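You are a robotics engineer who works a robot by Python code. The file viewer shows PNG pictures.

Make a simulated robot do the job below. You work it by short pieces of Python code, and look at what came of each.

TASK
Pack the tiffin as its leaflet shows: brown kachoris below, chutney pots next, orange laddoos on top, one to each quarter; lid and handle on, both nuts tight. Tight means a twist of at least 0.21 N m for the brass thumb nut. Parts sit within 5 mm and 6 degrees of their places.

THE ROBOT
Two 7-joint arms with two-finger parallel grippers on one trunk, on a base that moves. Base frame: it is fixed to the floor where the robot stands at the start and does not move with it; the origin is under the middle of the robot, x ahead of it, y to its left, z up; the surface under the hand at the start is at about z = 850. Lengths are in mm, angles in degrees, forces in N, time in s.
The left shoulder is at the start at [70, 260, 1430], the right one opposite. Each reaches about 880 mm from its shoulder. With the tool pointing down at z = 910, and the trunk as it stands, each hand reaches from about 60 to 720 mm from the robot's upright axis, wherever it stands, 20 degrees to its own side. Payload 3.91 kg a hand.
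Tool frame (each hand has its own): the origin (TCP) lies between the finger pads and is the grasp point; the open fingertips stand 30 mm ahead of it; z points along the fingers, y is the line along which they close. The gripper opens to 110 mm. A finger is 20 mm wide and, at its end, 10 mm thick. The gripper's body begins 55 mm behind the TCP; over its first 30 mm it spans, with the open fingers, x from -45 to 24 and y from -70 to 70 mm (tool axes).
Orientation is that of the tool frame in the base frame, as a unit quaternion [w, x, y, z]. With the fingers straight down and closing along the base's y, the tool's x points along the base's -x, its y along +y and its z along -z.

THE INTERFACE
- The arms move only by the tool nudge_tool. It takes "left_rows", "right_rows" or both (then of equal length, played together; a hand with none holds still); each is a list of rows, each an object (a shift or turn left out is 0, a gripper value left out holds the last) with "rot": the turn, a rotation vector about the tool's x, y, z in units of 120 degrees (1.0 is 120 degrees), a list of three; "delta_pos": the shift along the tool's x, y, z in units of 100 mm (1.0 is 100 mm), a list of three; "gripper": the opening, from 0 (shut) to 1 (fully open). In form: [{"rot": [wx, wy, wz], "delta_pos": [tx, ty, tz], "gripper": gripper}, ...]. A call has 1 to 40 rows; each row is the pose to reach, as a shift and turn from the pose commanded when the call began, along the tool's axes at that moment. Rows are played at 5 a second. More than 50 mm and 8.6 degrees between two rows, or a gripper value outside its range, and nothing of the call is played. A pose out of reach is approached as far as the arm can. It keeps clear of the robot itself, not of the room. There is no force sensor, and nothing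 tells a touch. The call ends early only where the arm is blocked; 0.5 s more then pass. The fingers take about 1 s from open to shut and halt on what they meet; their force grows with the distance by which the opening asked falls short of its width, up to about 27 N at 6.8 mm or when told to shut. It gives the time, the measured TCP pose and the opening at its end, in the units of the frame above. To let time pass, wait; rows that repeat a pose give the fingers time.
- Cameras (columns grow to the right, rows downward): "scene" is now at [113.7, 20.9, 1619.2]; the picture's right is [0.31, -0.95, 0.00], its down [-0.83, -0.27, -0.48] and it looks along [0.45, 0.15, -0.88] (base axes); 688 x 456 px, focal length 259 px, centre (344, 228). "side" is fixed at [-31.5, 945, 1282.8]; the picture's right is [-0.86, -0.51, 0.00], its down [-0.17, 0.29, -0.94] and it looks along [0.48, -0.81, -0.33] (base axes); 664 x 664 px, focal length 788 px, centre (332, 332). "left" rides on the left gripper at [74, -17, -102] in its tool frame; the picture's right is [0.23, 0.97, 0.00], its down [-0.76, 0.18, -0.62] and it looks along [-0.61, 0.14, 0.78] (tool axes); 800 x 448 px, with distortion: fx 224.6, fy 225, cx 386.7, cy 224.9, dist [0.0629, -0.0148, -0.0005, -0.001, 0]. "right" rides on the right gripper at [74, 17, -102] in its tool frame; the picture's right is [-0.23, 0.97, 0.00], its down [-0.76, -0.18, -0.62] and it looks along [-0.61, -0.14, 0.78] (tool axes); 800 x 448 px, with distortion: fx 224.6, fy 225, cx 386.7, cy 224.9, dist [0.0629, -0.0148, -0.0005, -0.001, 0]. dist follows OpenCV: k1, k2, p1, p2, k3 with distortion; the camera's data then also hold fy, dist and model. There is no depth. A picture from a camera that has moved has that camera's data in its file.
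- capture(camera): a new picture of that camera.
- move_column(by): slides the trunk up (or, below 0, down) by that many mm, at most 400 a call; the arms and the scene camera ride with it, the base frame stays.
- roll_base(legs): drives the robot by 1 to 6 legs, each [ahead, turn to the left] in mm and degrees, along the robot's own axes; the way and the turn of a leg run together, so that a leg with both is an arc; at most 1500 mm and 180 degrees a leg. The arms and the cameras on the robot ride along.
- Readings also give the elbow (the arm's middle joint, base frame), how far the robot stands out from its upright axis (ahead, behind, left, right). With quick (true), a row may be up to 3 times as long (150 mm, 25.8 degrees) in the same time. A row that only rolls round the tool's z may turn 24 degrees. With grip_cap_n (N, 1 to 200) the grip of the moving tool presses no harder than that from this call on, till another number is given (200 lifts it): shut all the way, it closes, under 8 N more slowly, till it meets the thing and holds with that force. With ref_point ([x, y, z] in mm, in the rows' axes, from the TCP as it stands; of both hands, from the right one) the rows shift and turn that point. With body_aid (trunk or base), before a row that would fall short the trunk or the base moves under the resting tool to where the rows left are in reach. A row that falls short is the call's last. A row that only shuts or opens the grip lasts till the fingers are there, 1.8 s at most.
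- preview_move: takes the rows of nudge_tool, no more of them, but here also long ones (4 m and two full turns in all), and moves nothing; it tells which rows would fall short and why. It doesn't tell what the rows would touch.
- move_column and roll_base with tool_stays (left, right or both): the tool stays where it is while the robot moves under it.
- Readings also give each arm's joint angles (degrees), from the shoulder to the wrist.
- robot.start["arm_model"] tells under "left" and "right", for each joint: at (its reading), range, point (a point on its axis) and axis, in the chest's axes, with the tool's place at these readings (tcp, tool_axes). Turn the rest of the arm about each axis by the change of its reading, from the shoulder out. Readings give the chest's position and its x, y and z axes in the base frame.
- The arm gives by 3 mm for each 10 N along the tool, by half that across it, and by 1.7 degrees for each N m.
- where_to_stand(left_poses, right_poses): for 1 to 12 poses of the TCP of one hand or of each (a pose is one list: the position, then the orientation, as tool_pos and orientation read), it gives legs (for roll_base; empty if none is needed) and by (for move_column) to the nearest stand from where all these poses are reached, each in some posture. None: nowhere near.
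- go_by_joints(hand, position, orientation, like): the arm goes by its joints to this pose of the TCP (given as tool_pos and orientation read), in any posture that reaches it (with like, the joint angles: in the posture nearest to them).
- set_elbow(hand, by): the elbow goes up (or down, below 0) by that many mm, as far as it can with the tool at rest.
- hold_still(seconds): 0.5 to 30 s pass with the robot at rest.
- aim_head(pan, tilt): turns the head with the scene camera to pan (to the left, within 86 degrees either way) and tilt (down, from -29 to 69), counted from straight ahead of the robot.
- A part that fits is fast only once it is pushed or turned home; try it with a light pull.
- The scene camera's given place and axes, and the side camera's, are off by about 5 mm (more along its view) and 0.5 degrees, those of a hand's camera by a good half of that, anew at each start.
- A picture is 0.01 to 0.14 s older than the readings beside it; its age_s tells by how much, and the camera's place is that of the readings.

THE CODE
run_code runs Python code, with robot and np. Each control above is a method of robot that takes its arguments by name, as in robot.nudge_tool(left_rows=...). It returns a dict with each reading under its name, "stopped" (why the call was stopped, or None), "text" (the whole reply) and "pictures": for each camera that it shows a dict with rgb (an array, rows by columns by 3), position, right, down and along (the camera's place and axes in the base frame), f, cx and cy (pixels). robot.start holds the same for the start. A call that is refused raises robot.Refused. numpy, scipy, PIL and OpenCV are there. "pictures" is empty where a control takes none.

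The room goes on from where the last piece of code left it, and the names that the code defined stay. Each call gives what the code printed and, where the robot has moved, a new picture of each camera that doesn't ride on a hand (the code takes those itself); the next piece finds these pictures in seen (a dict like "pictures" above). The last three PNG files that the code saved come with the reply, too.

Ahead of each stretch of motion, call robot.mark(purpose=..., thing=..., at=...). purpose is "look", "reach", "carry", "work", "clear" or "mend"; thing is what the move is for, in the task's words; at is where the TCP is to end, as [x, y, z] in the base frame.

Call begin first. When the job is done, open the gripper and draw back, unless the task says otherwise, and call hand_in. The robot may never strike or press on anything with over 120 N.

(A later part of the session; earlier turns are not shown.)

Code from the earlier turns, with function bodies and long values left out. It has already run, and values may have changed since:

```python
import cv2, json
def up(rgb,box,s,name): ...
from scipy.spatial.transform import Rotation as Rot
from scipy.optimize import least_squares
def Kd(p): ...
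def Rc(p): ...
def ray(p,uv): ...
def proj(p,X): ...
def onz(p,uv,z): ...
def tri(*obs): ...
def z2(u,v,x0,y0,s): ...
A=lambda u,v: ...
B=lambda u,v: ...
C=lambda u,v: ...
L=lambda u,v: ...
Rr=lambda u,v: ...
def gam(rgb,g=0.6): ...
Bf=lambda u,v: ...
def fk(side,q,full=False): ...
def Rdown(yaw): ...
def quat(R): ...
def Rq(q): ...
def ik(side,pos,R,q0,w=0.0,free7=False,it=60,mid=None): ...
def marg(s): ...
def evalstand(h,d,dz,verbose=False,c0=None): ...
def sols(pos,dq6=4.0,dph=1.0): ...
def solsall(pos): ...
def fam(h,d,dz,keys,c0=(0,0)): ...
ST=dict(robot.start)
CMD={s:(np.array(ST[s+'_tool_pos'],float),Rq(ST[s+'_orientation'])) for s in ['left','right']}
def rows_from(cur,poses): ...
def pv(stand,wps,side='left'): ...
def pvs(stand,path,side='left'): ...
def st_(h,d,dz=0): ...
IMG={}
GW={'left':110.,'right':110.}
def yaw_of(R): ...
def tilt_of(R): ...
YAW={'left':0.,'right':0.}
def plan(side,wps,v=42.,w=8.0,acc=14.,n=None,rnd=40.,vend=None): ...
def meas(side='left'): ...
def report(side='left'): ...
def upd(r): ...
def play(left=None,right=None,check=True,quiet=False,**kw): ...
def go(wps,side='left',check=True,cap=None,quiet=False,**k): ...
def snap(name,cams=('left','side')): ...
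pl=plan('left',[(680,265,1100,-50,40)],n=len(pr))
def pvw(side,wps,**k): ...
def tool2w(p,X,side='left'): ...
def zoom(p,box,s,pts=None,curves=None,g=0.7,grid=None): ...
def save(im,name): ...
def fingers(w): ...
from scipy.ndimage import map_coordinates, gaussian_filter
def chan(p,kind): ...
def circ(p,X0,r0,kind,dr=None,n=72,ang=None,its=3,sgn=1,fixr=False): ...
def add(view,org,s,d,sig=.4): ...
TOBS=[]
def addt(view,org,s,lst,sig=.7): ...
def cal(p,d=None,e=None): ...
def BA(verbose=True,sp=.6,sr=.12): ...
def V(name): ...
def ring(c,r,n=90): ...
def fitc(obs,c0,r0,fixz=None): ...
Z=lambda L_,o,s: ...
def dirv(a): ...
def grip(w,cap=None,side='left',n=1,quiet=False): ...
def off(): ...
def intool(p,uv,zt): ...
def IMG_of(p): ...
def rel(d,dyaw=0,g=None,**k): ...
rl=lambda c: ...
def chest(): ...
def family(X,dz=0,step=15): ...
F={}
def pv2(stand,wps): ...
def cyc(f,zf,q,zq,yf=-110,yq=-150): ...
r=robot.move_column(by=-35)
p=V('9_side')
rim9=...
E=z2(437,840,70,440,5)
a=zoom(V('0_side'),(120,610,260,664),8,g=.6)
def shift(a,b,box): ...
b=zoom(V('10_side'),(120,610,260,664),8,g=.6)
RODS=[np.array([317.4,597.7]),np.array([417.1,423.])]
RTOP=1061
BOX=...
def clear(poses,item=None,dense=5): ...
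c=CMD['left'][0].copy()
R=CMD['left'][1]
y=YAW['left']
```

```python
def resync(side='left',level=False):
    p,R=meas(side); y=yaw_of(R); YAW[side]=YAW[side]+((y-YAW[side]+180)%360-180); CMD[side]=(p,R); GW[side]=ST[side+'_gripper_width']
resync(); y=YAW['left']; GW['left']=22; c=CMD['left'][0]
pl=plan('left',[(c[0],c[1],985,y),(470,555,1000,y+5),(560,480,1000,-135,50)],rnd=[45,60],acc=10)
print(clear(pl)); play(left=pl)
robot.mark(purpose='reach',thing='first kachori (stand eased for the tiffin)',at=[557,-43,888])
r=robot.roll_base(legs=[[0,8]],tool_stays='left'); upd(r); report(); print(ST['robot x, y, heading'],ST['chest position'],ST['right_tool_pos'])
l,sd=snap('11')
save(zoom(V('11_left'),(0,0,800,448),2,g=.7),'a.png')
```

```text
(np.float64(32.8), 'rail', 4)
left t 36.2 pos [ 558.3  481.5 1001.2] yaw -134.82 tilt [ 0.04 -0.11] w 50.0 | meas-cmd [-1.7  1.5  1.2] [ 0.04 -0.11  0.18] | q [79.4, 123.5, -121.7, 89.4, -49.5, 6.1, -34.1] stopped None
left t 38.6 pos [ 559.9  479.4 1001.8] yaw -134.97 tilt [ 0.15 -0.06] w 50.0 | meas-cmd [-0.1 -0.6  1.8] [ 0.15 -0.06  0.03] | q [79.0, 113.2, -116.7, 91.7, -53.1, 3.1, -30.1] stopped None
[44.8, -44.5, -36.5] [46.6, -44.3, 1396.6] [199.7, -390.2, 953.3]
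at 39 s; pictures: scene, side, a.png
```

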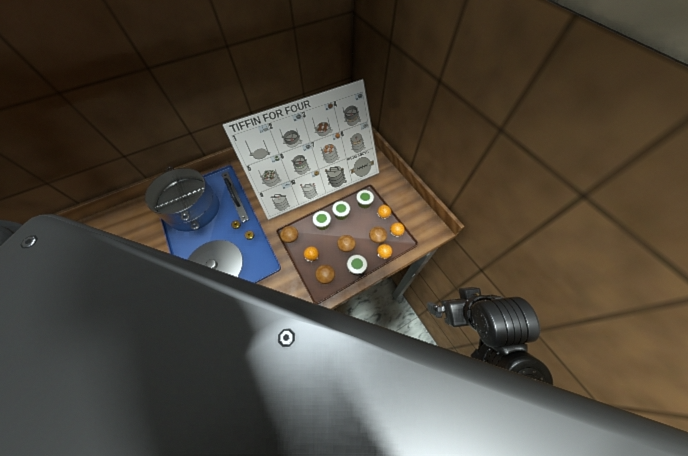

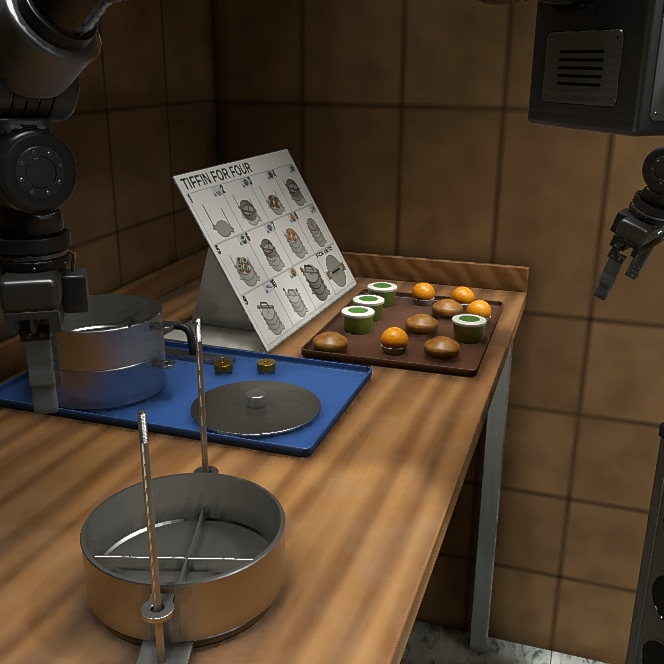

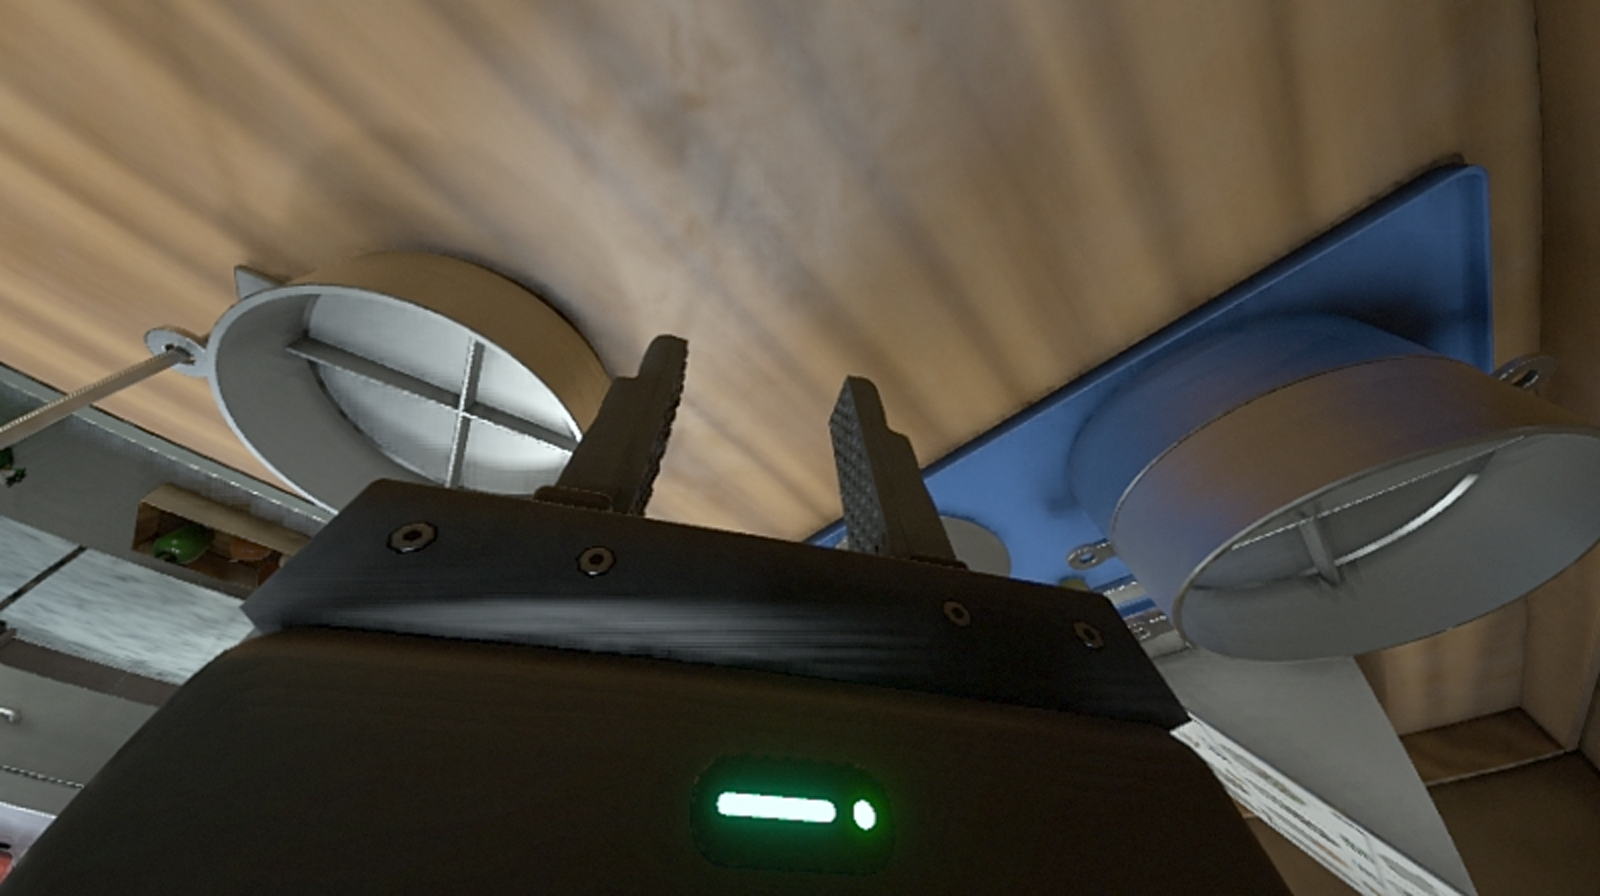

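```python
CMD['left']=(meas()[0]-[0,0,.8],Rdown(-135))
robot.mark(purpose='reach',thing='first kachori',at=[556.6,-42.9,888])
k=F['k1']
go([(600,200,985,-128,70),(k[0],k[1],965,-123.5,72),(k[0],k[1],935,-123.5,72)],rnd=[150,35],v=45)
l,sd,sc=snap('12',('left','side','scene'))
p=V('12_left')
save(zoom(p,(0,0,800,448),2,proj(p,list(F.values())),g=.8),'a.png')
p=V('12_side')
save(zoom(p,(290,270,510,390),6,proj(p,list(F.values())),g=.7),'b.png')
```

```text
left t 42.2 pos [555.5 -42.5 933.4] yaw -123.54 tilt [0.26 0.01] w 71.3 | meas-cmd [-1.08  0.38 -1.6 ] [ 0.26  0.01 -0.04] | q [76.5, 43.7, -114.7, 110.1, -60.9, -20.5, 66.1] stopped None
at 42 s; pictures: scene, side, a.png, b.png
```

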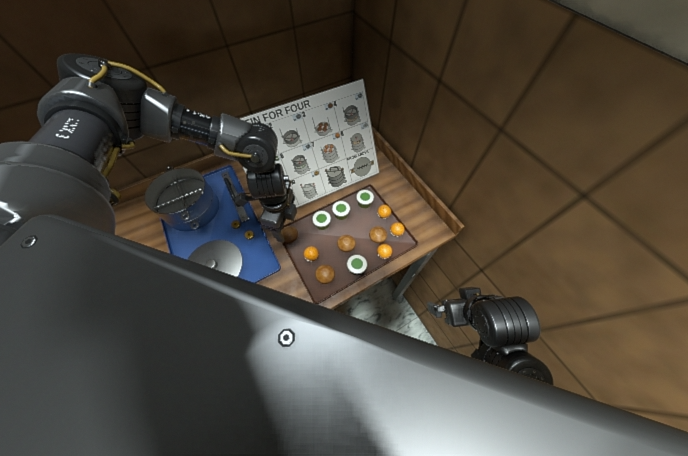

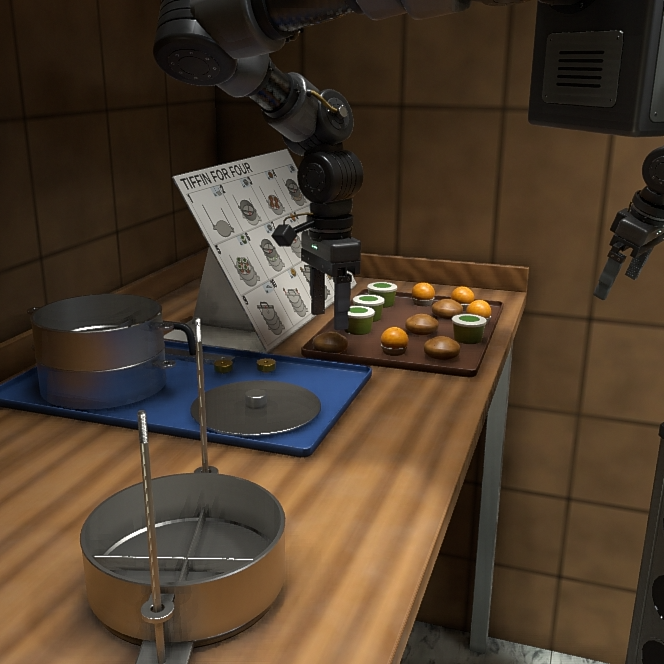

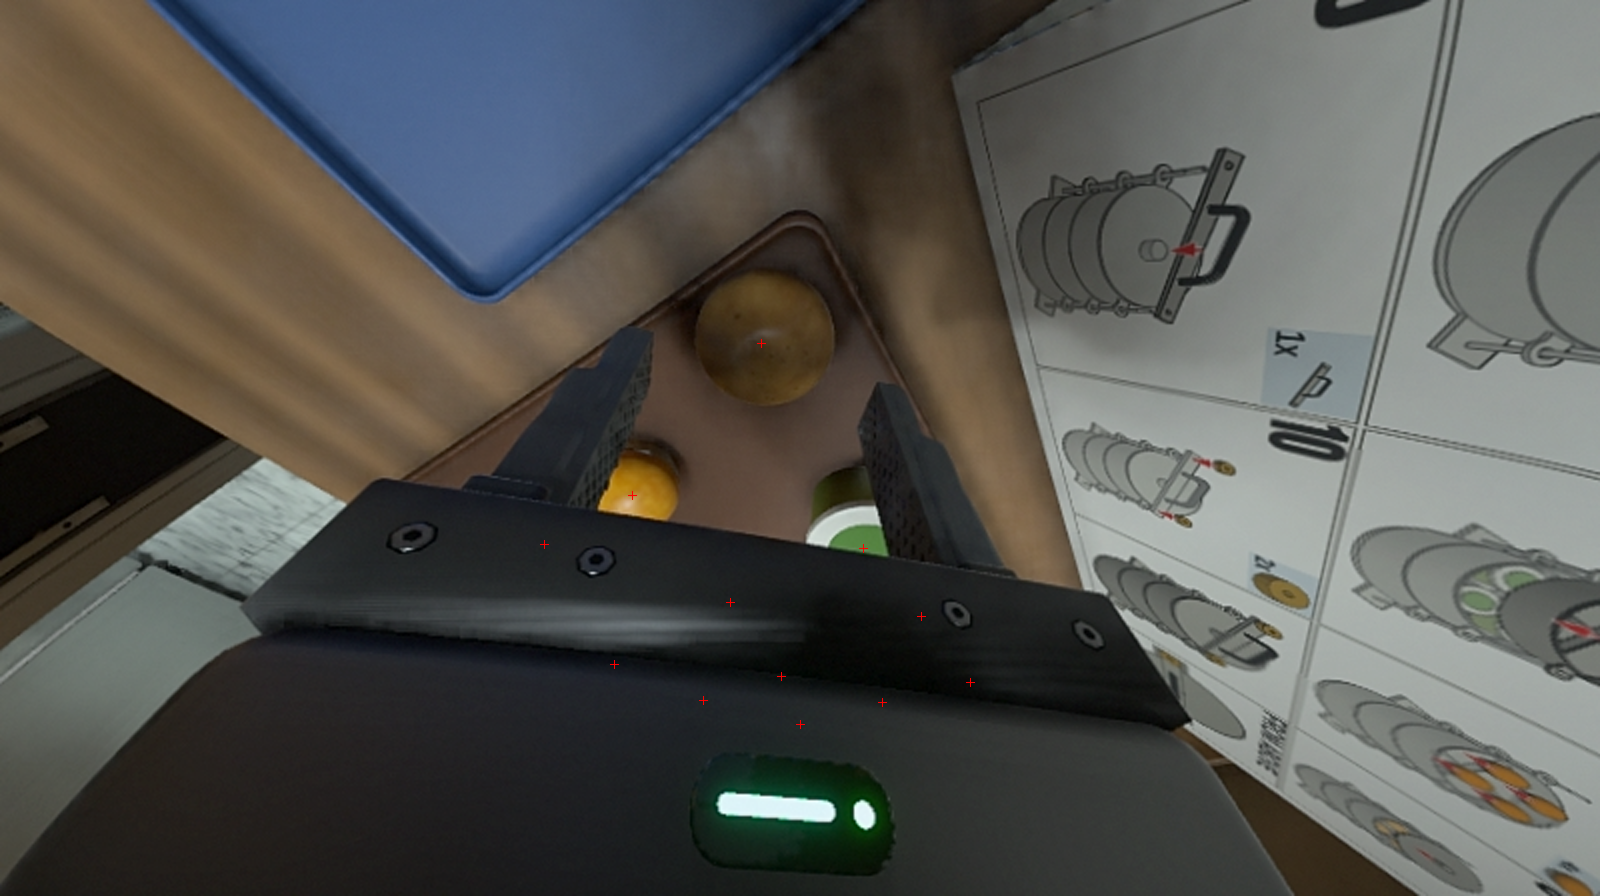

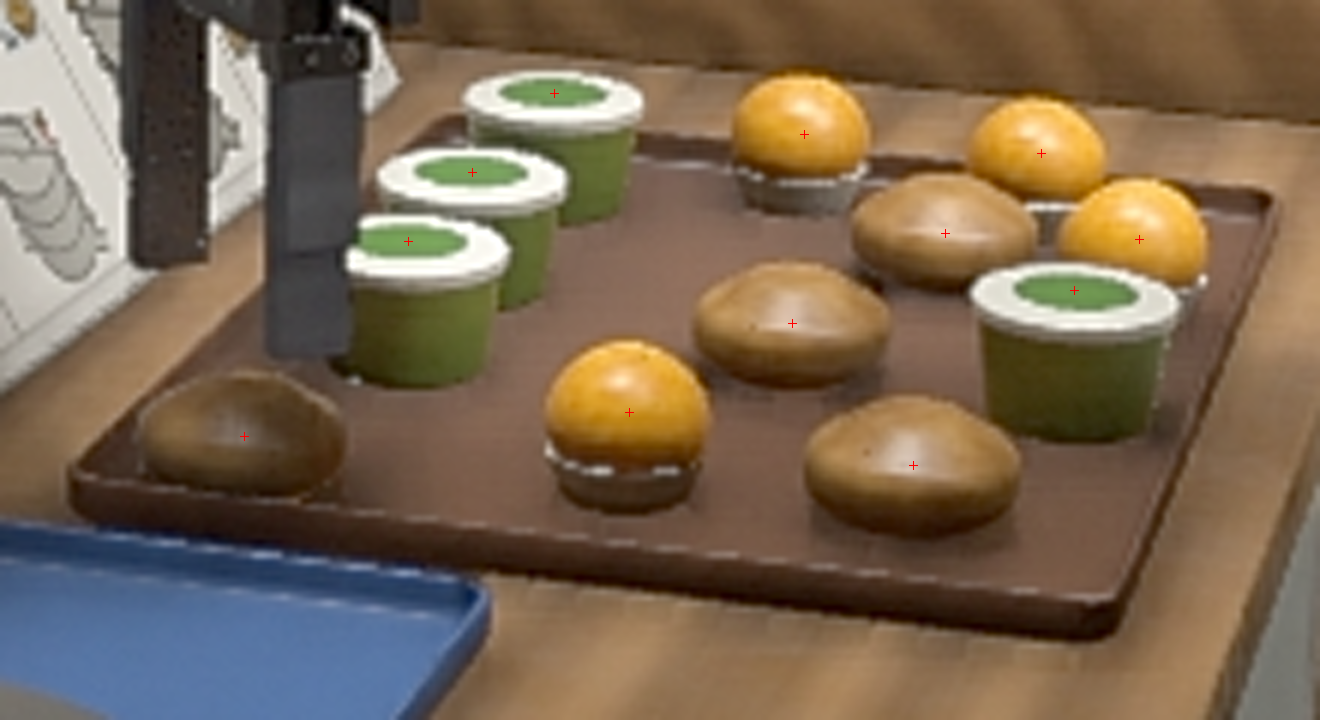

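```python
def sil(p,c,a,h,n=60):
    S_=np.array([1,1,a/h]); o=(p['position']-c)*S_; D=np.linalg.norm(o); u=o/D
    e1=np.cross(u,[0,0,1.]) if abs(u[2])<.999 else np.array([1.,0,0]); e1/=np.linalg.norm(e1); e2=np.cross(u,e1); th=np.linspace(0,2*np.pi,n,endpoint=False)
    return c+(u*a*a/D+a*np.sqrt(1-a*a/D/D)*(np.outer(np.cos(th),e1)+np.outer(np.sin(th),e2)))/S_
def edges(p,uv,ctr,dr):
    lab=gaussian_filter(cv2.cvtColor(gam(p['rgb'],.7),cv2.COLOR_RGB2LAB).astype(float),(.7,.7,0))*[.5,1.5,1.5]
    nrm=uv-ctr; nrm/=np.linalg.norm(nrm,axis=1)[:,None]; s=np.linspace(-dr,dr,41)
    P_=uv[:,None]+s[None,:,None]*nrm[:,None]
    v=np.stack([map_coordinates(lab[...,k],[P_[...,1],P_[...,0]],order=1,mode='nearest') for k in range(3)],-1)
    g=np.linalg.norm(np.gradient(v,axis=1),axis=-1); k=g.argmax(1); ok=(k>0)&(k<40)
    return P_[np.arange(len(uv)),k][ok]
def sphfit(ps,c,a,h,free=(0,1),drs=(6,3)):
    x=np.r_[c,a,h].astype(float); free=list(free)
    for dr in drs:
        E=[]
        for p in ps:
            uv=proj(p,sil(p,x[:3],x[3],x[4])); ct=proj(p,x[:3])[0]; sc=min(1,np.linalg.norm(uv-ct,axis=1).mean()/30)
            e=edges(p,uv,ct,max(2,dr*sc)); E.append((p,e,np.array([ray(p,q)[1] for q in e])))
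        def res(y):
            z=x.copy(); z[free]=y; S_=np.array([1,1,z[3]/z[4]]); r=[]
            for p,e,v in E:
                v=v*S_; v/=np.linalg.norm(v,axis=1)[:,None]; o=(z[:3]-p['position'])*S_
                r.append(np.linalg.norm(np.cross(v,o),axis=1)-z[3])
            return np.concatenate(r)
        f=least_squares(res,x[free],loss='cauchy',f_scale=.4); x[free]=f.x
    return x,np.median(np.abs(f.fun)),[e for _,e,_ in E]
p=V('12_left');s=V('12_side')
x,e,E=sphfit([p,V('0_side')],F['k1'],26.5,15,free=(0,1,2,3,4)); print(x,e)
for k in ('k2','k3','k4'): print(k,sphfit([V('0_side'),V('1_right')],F[k],26.5,15,free=(0,1,2,3,4))[:2])
for k in ('l1','l2'): print(k,sphfit([V('0_side'),V('1_right')],F[k],20,20,free=(0,1,2,3,4))[:2])
print('lip corner',tri((p,z2(800,217,0,0,2)),(s,z2(78,472,290,270,6))))
for uv in [(700,281),(500,420),(858,295),(900,380)]: print(onz(p,z2(*uv,0,0,2),860))
save(zoom(p,(310,95,460,220),8,E[0],[proj(p,sil(p,x[:3],x[3],x[4]))],g=.6),'a.png')
```

```text
[557.91 -43.58 866.31  27.37  15.59] 0.39578809539342785
k2 (array([ 400.55, -114.99,  865.25,   27.79,   16.51]), np.float64(0.4507271333539862))
k3 (array([ 474.11, -201.99,  865.87,   26.76,   16.17]), np.float64(0.6231225009783579))
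k4 (array([ 472.64, -304.36,  866.  ,   27.03,   16.17]), np.float64(0.5921057918600159))
l1 (array([470.96, -92.24, 874.32,  20.6 ,  17.91]), np.float64(0.4877921671553178))
l2 (array([ 541.43, -351.29,  875.63,   20.1 ,   16.95]), np.float64(0.5432734106055364))
lip corner (array([584.46,  -6.83, 863.09]), array([0.04, 0.04]))
[542.4  -15.09 860.  ]
[428.93 -41.68 860.  ]
[597.32 -40.4  860.  ]
[606.13 -82.77 860.  ]
at 42 s; pictures: a.png
```

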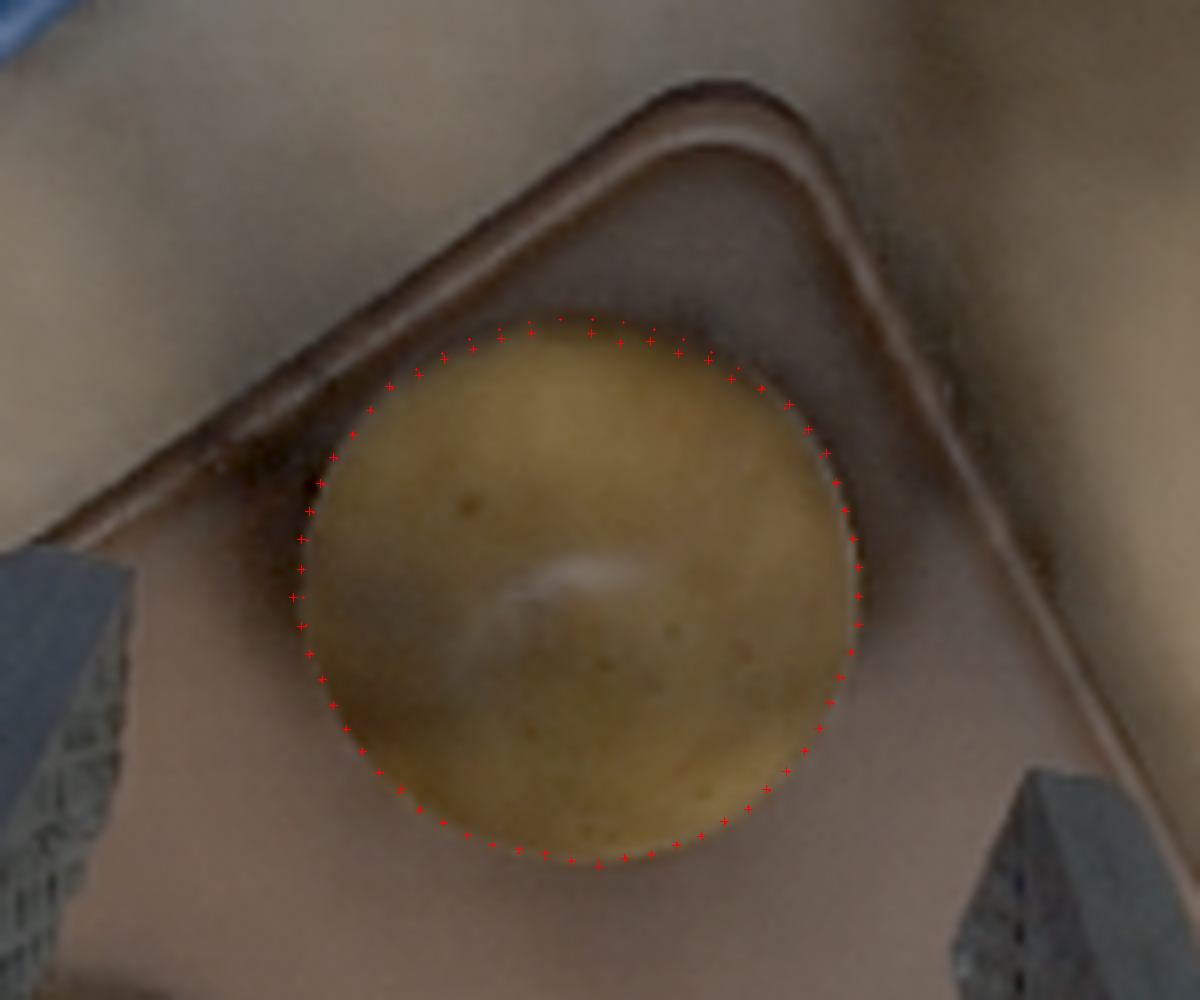

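```python
F['k1']=x[:3].copy(); y=-113; g=F['k1']+4.5*dirv(y); g[2]=890; g=g-off()*.6
go([(g[0],g[1],915,y,61),(*g,y,61)],v=18,acc=6,vend=3,rnd=12)
l,=snap('13',('left',))
save(zoom(V('13_left'),(280,110,500,270),5,g=.6),'a.png')
```

```text
left t 43.8 pos [558.4 -46.6 892.8] yaw -112.84 tilt [ 0.22 -0.54] w 61.2 | meas-cmd [1.6  1.35 1.84] [ 0.22 -0.54  0.16] | q [70.7, 41.6, -113.6, 103.1, -57.1, -22.3, 71.6] stopped None
at 44 s; pictures: scene, side, a.png
```

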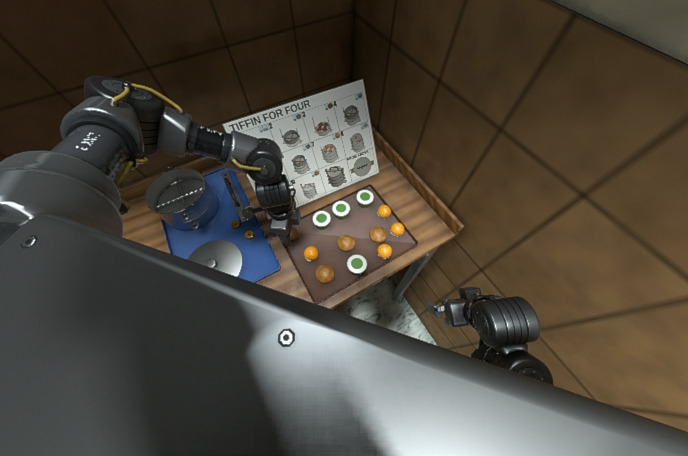

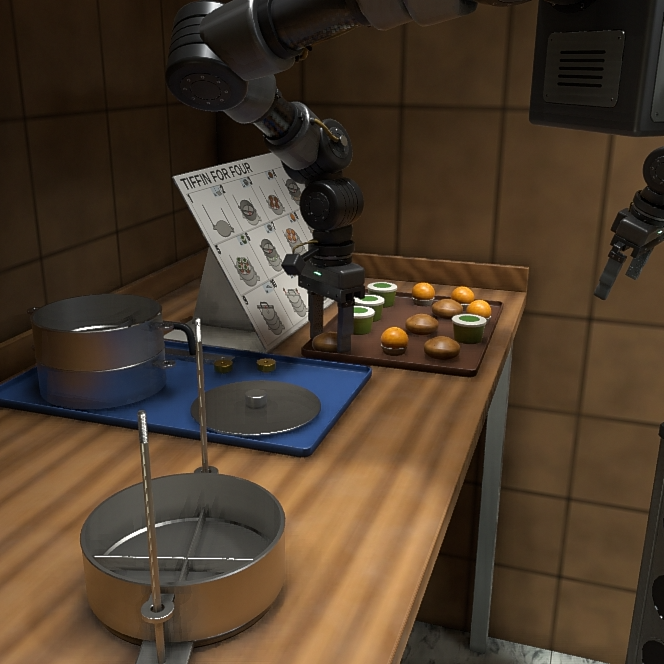

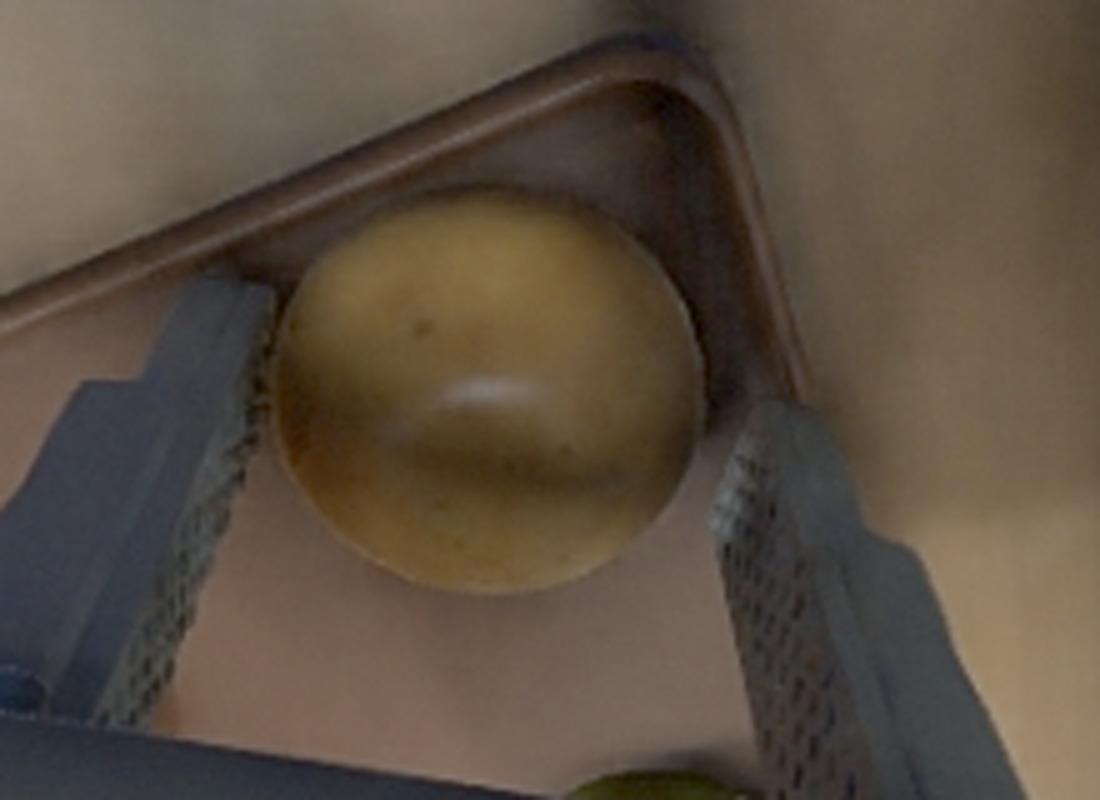

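```python
def w2tool(p,X):
    st=p['st']; return (np.array(X)-st['left_tool_pos'])@Rq(st['left_orientation'])
p=V('13_left'); x,e,E=sphfit([p],F['k1'],27.4,15.6); print(x,e,w2tool(p,x[:3]))
t=w2tool(p,x[:3]); d=CMD['left'][1]@np.array([t[0]-4,t[1],0])
rel(d+[0,0,-.5],v=3,acc=3)
grip(0,cap=7)
l,=snap('14',('left',))
p=V('14_left'); x,e,E=sphfit([p],F['k1'],27.4,15.6); print(x,e,w2tool(p,x[:3]))
save(zoom(p,(280,110,500,270),5,g=.6),'a.png')
```

```text
[557.29 -44.89 866.31  27.4   15.6 ] 0.3080711511731593 [ 0.95 -1.88 26.49]
left t 44.8 pos [556.7 -47.6 892.4] yaw -112.68 tilt [ 0.29 -1.05] w 61.4 | meas-cmd [2.82 2.43 1.94] [ 0.28 -1.05  0.32] | q [70.6, 41.2, -113.6, 103.6, -57.6, -23.2, 72.8] stopped None
left t 45.9 pos [557.1 -50.  893.2] yaw -112.59 tilt [ 0.   -0.83] w 54.1 | meas-cmd [3.22 0.03 2.74] [-0.   -0.83  0.41] | q [71.0, 40.9, -114.7, 103.2, -56.3, -22.7, 72.6] stopped None
[559.19 -48.49 866.31  27.4   15.6 ] 0.2689487139478679 [ 2.05  0.99 26.92]
at 46 s; pictures: scene, side, a.png
```

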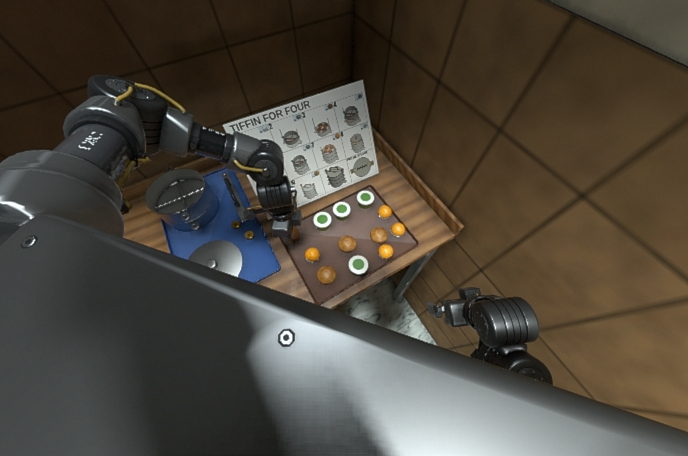

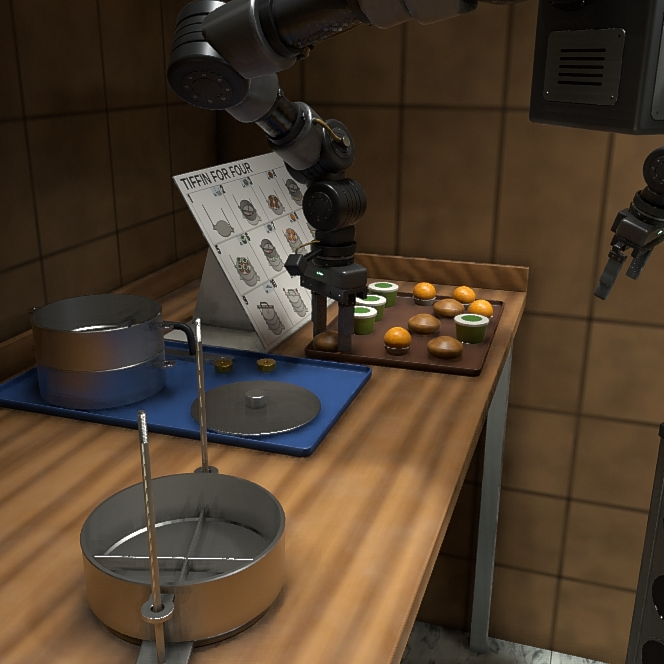

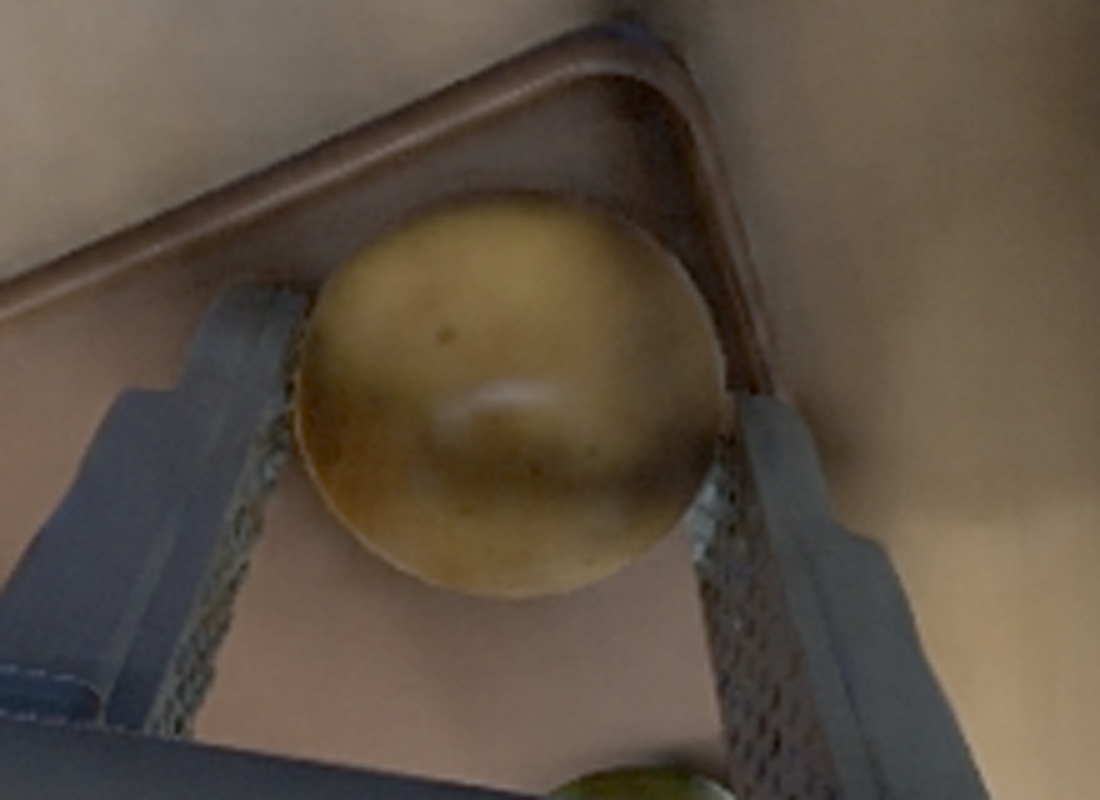

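```python
robot.mark(purpose='carry',thing='first kachori to its quarter',at=[322,523,902])
rel((0,0,40),v=16,acc=5)
l,sd,sc=snap('15',('left','side','scene'))
def inhand(p,a,h,t0):
    c=tool2w(p,t0)[0]; x,e,E=sphfit([p],c,a,h,free=(0,1,2)); return w2tool(p,x[:3]),e
p=V('15_left'); print(inhand(p,27.4,15.6,(2,1,27)))
print(shift(IMG['14_left'],IMG['15_left'],(350,160,410,220)))
save(zoom(p,(280,110,500,270),5,g=.6),'a.png')
save(zoom(V('15_side'),(290,270,510,390),6,proj(V('15_side'),list(F.values())),g=.7),'b.png')
```

```text
left t 47.4 pos [555.2 -49.2 929.1] yaw -112.59 tilt [0.25 0.03] w 54.0 | meas-cmd [ 1.32  0.83 -1.36] [0.25 0.03 0.41] | q [74.9, 42.7, -113.1, 108.7, -61.4, -20.7, 76.7] stopped None
(array([ 3.26,  1.06, 25.19]), np.float64(0.25586606800450085))
(array([ 1.25, -0.75]), 0.957)
at 47 s; pictures: scene, side, a.png, b.png
```

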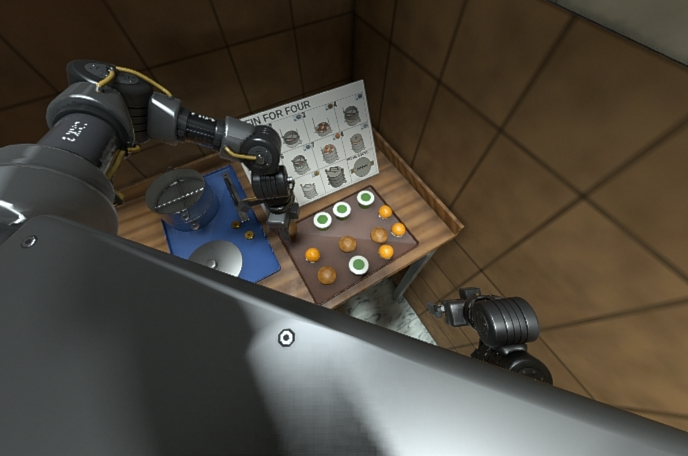

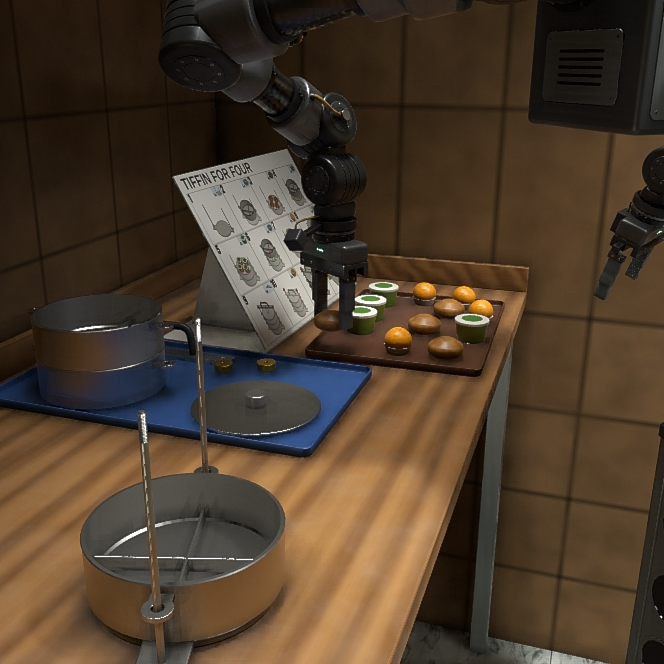

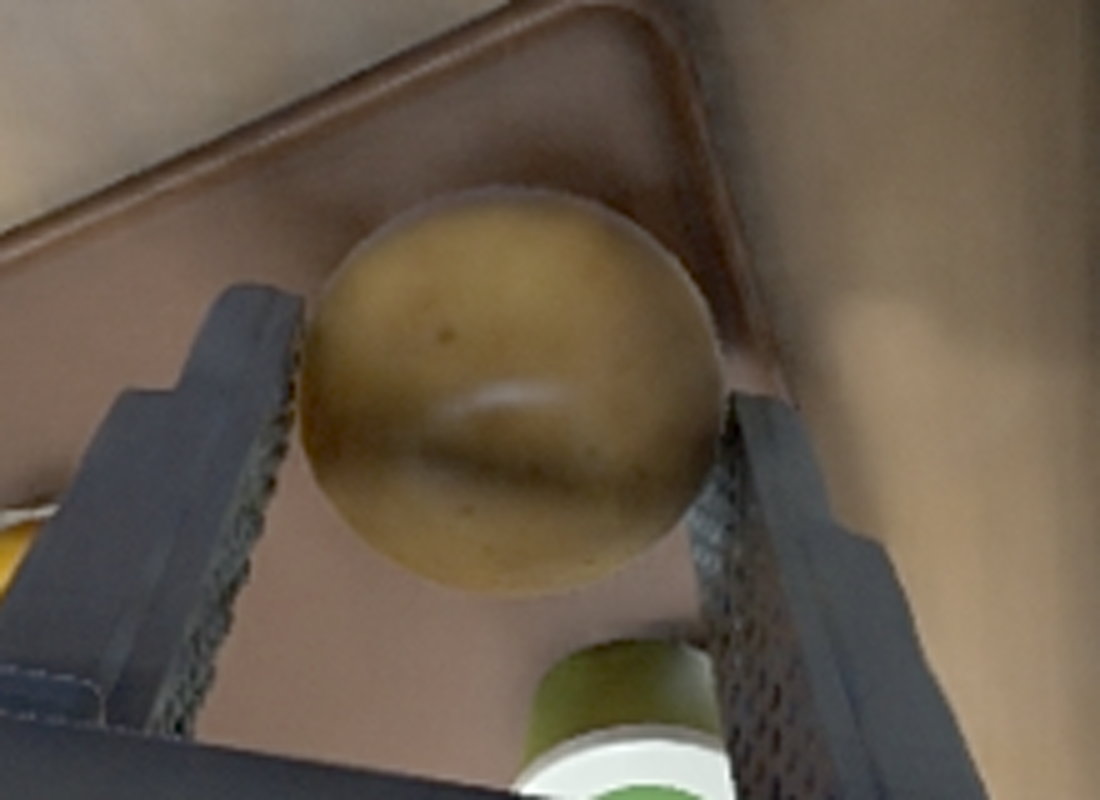

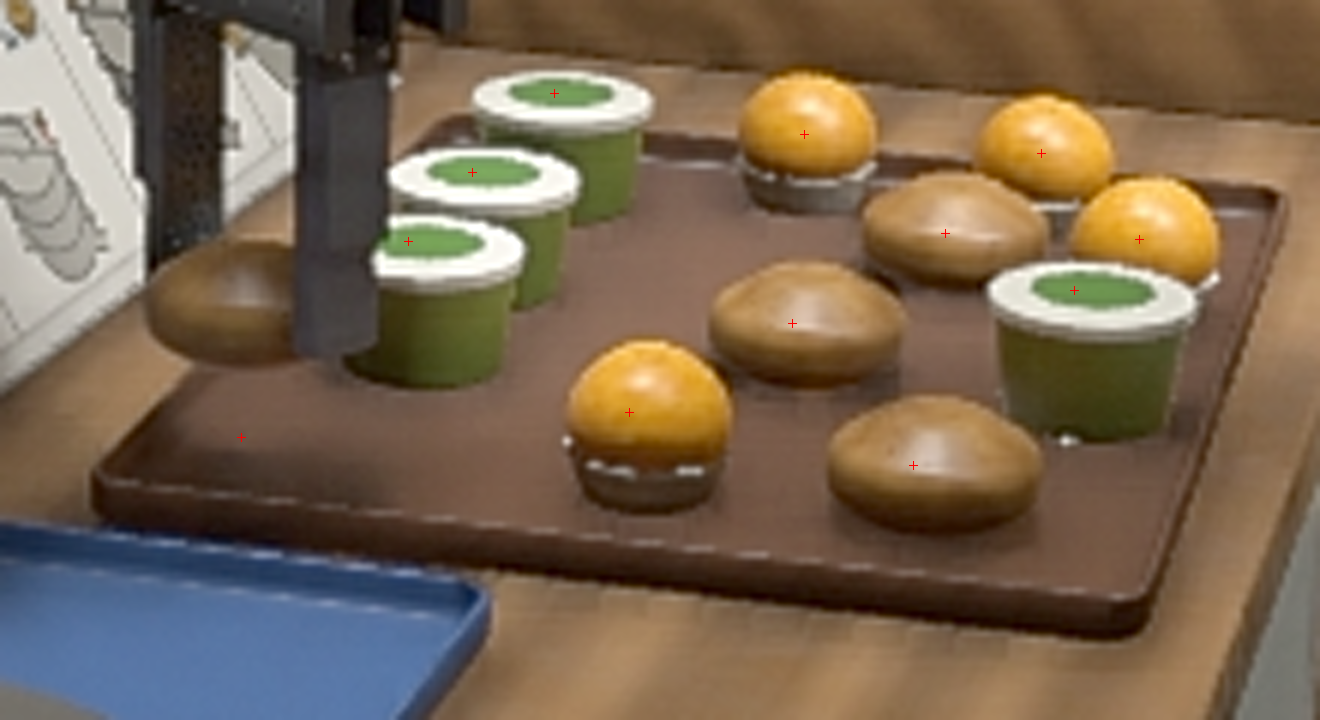

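```python
TOBS[:]=[o for o in TOBS if not (o[0]=='0_left' or o[0] in('6_side','5_side'))]
addt('13_left',(280,110),5,[((9.3,-31.3,30),(272,288)),((9.3,31.3,30),(760,402)),((-9.3,31.3,30),(712,520))],.8)
addt('5_left',(100,60),3,[((13.1,-100.2,-6.8),(133,283)),((13.1,100.2,-6.8),(1405,545))],.6)
addt('6_side',(40,230),4,[((13.1,-100.2,-6.8),(395,608))],1.2)
addt('7_side',(110,370),10,[((13.1,-100.2,-6.8),(271,335))],1.2)
addt('8_side',(110,380),10,[((13.1,-100.2,-6.8),(323,424))],1.2)
addt('9_side',(70,440),5,[((13.1,-100.2,-6.8),(437,840))],1.2)
addt('5_side',(10,180),4,[((13.1,-100.2,-6.8),(603,320))],1.)
add('11_left',(0,0),2,{'xA':(463,412),'eAL':(177,351),'e1':(1088,555)},.6)
add('11_side',(0,0),1,{'xA':(190.3,558),'eAL':(157,607.6)},.7)
BA(sp=.8)
print(inhand(V('15_left'),27.4,15.6,(2,1,27)))
```

```text
cost 55.4642071798027 358
scene [-0.54 -0.3   7.65 -0.05 -0.38 -0.51]
side [ 7.23  1.3  -3.09  0.36 -0.12 -0.22]
left [ 2.56 -1.52  2.41  0.05  0.25 -0.5 ]
right [ 2.11 -5.87  0.96 -0.16  0.03  0.07]
0_left [-0.94  0.52  0.17  0.01  0.06  0.01]
0_right [ 0.42 -0.21 -0.02 -0.02 -0.05 -0.03]
0_scene [ 0.05 -0.14 -0.09 -0.07  0.    0.03]
11_left [-0.59 -0.64  0.89 -0.11  0.   -0.08]
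13_left [-0.  0.  0. -0.  0. -0.]
1_left [ 0.24 -0.13 -0.1  -0.05 -0.    0.02]
1_right [-0.55  0.23 -0.64 -0.04  0.03  0.08]
1_scene [-0.12  0.06 -0.11  0.02  0.05  0.02]
2_left [-0.4   0.26 -0.23  0.01  0.04  0.01]
2_right [ 0.13 -0.01  0.05  0.01 -0.03 -0.04]
2_scene [ 0.15  0.01  0.14  0.   -0.07 -0.01]
3_left [ 0.94 -0.21  0.26  0.   -0.03  0.06]
5_left [-0.  0. -0.  0. -0.  0.]
6_left [ 0.32 -0.28  0.48 -0.08 -0.06  0.02]
8_left [-0.75 -0.57 -0.18  0.01 -0.    0.01]
d3c [768.69 160.84 979.69]
e1 [654.34 216.47 899.52]
e2 [654.29 216.35 953.03]
e3 [ 654.28  216.64 1005.97]
e3f [ 847.27  259.4  1008.84]
eAL [316.59 598.65 902.73]
hc1 [656.1   68.04 858.28]
hc2 [651.82  90.93 858.71]
hh [666.66  82.18 860.48]
knob [528.58 189.4  873.99]
nut1 [645.53 109.15 865.72]
nut2 [594.88  73.64 865.97]
p1 [ 568.86 -152.52  888.73]
p2 [ 586.06 -221.33  888.58]
p3 [ 604.33 -308.46  888.84]
p4 [ 393.92 -207.65  888.82]
rLb [316.67 599.42 854.29]
rLt [ 317.72  597.38 1060.36]
rRb [416.76 423.77 854.35]
rRt [ 417.68  421.58 1059.38]
s1 [440.89 420.52 853.32]
s2 [407.45 401.41 853.2 ]
x3 [752.43 237.1  977.76]
xA [364.87 508.27 873.39]
big ('0_side', '[ 9.3 55.7 30. ]', array([-1.29, -0.29]))
big ('13_left', '[ 9.3 31.3 30. ]', array([ 0.12, -1.41]))
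big ('13_left', '[-9.3 31.3 30. ]', array([ 0.18, -2.2 ]))
big ('3_left', '[  9.3 -12.7  30. ]', array([1.64, 2.3 ]))
big ('3_left', '[ 9.3 12.7 30. ]', array([0.18, 1.34]))
big ('5_left', '[ 13.1 100.2  -6.8]', array([-1.51, -0.57]))
big ('7_side', '[  13.1 -100.2   -6.8]', array([0.24, 1.61]))
big ('8_side', '[  13.1 -100.2   -6.8]', array([ 3.13, -0.92]))
big ('9_side', '[  13.1 -100.2   -6.8]', array([ 1.28, -0.35]))
(array([ 3.22, -0.04, 25.22]), np.float64(0.2292724407094262))
at 47 s; pictures: none, as the robot has not moved
```

```python
TC=np.array([366.6,509.8,0]);TA=119.5
DEL={0:164.5,1:254.5,2:344.5,3:74.5}
def qpose(i,yaw,tx,rho=48,C=None):
    C=TC if C is None else C
    return C*[1,1,0]+rho*dirv(DEL[i])+tx*dirv(yaw)
y=-195.5; g=qpose(0,y,3.2)
pl=plan('left',[(560,-45,975,-113),(615,230,1015,-145),(520,540,1035,-185),(g[0],g[1],1035,y),(g[0],g[1],955,y)],rnd=[45,150,110,60],v=40,acc=10)
print(len(pl),clear(pl,item=56)); play(left=pl)
l,sd=snap('16')
p=V('16_left'); print(inhand(p,27.4,15.6,(3,0,26)))
def cross(C,z,a=None):
    a=TA if a is None else a; C=np.array([C[0],C[1],z]); return np.vstack([C+np.outer(np.linspace(-80,80,33),dirv(a+k)) for k in (0,90)])
save(zoom(p,(150,0,650,280),3,None,[proj(p,cross(TC,874.5)),proj(p,ring((TC[0],TC[1],910),81))],g=.7),'a.png')
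```

```text
26 (np.float64(6.5), 'rail', 22)
left t 53.1 pos [317.  526.2 955. ] yaw 164.49 tilt [0.24 0.08] w 54.0 | meas-cmd [-0.26  2.72  0.  ] [ 0.24  0.08 -0.01] | q [80.9, 139.6, -139.9, 102.5, -33.9, -3.7, -111.6] stopped None
(array([ 4.35,  0.24, 24.87]), np.float64(0.20022602301671455))
at 53 s; pictures: scene, side, a.png
```

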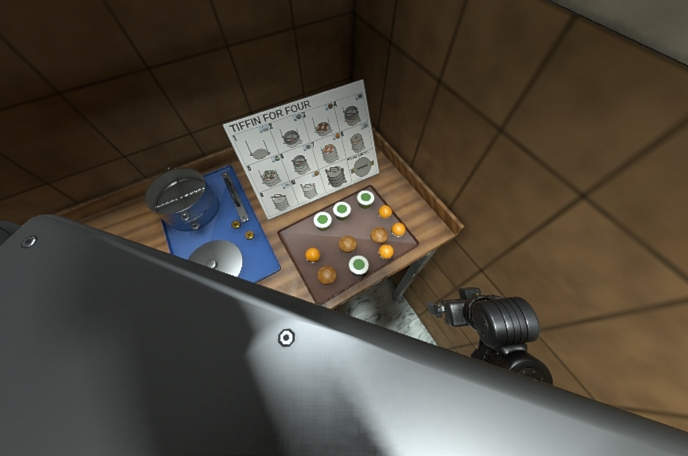

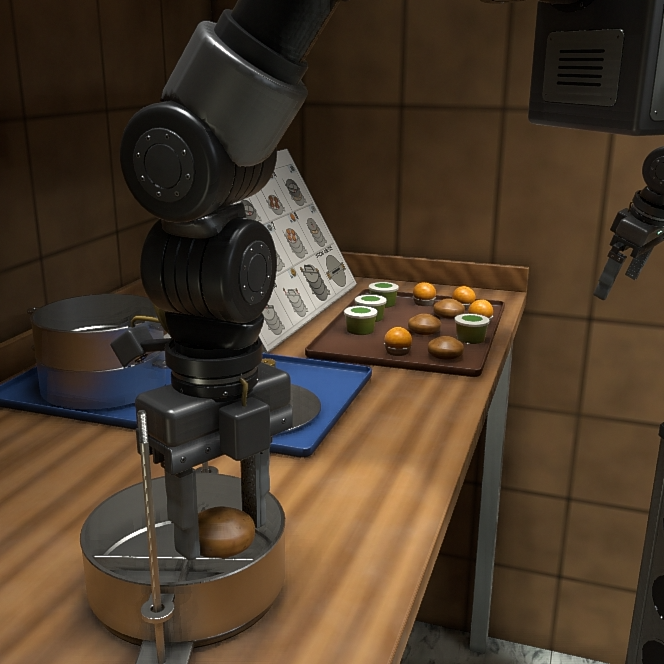

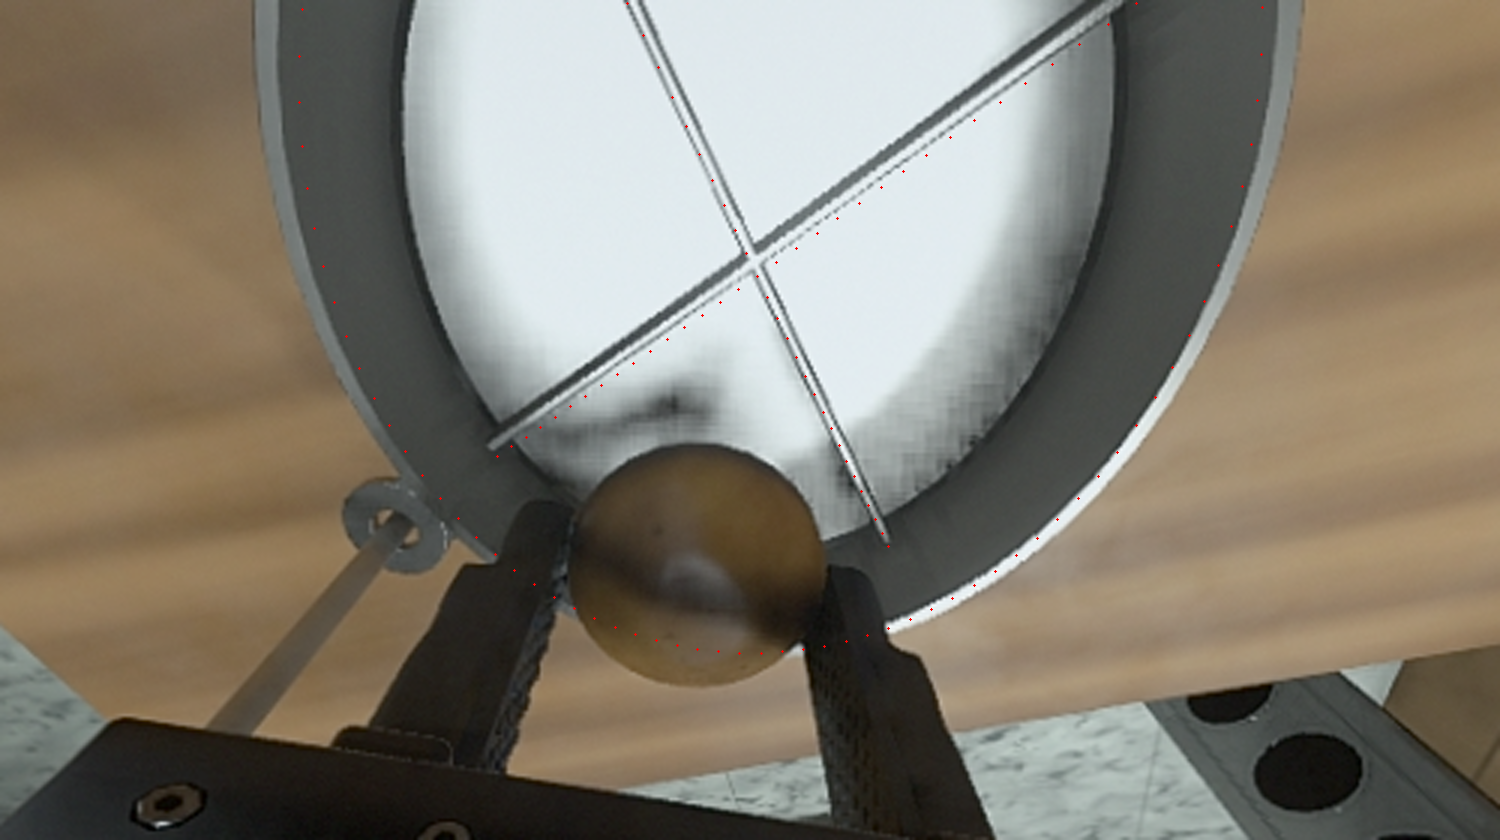

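```python
print(shift(IMG['11_side'],IMG['16_side'],(135,405,152,450)))
for z in (873,875,877):
    print([onz(p,z2(*uv,150,0,3),z) for uv in [(754,261),(489,446),(887,542)]])
print('ear',onz(p,z2(395,523,150,0,3),902.5))
rimq=Z([(253,30),(268,200),(320,350),(400,480),(900,628),(1050,530),(1180,385),(1270,200),(1302,30)],(150,0),3)
for z in (910,912,914): print(fitc([(p,rimq)],(367,510,z),84,fixz=z))
floq=Z([(409,10),(403,130),(430,290),(490,410),(900,515),(1000,430),(1085,270),(1112,60)],(150,0),3)
for z in (862,864,866): print(fitc([(p,floq)],(367,510,z),80,fixz=z))
print(tool2w(p,[(3.5,0,25.5)]))
```

```text
(array([0., 0.]), 0.908)
[array([369.22, 510.46, 873.  ]), array([329.35, 581.49, 873.  ]), array([297.59, 470.62, 873.  ])]
[array([369.48, 510.55, 875.  ]), array([330.05, 580.8 , 875.  ]), array([298.64, 471.15, 875.  ])]
[array([369.75, 510.64, 877.  ]), array([330.76, 580.11, 877.  ]), array([299.69, 471.68, 877.  ])]
ear [321.68 598.46 902.5 ]
(array([370.15, 510.8 , 909.97,  85.99]), np.float64(1.2211715997868424))
(array([370.47, 510.91, 886.  ,  84.8 ]), np.float64(1.2043321957169155))
(array([370.79, 511.01, 913.88,  83.62]), np.float64(1.187482963452183))
(array([ 367.89,  510.04, 1931.69,   80.48]), np.float64(1.0936737558065772))
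(array([368.15, 510.13, 864.  ,  79.64]), np.float64(1.082332262569011))
(array([ 368.42,  510.22, 1938.91,   78.81]), np.float64(1.0710082015220053))
[[320.34 525.37 929.49]]
at 53 s; pictures: none, as the robot has not moved
```

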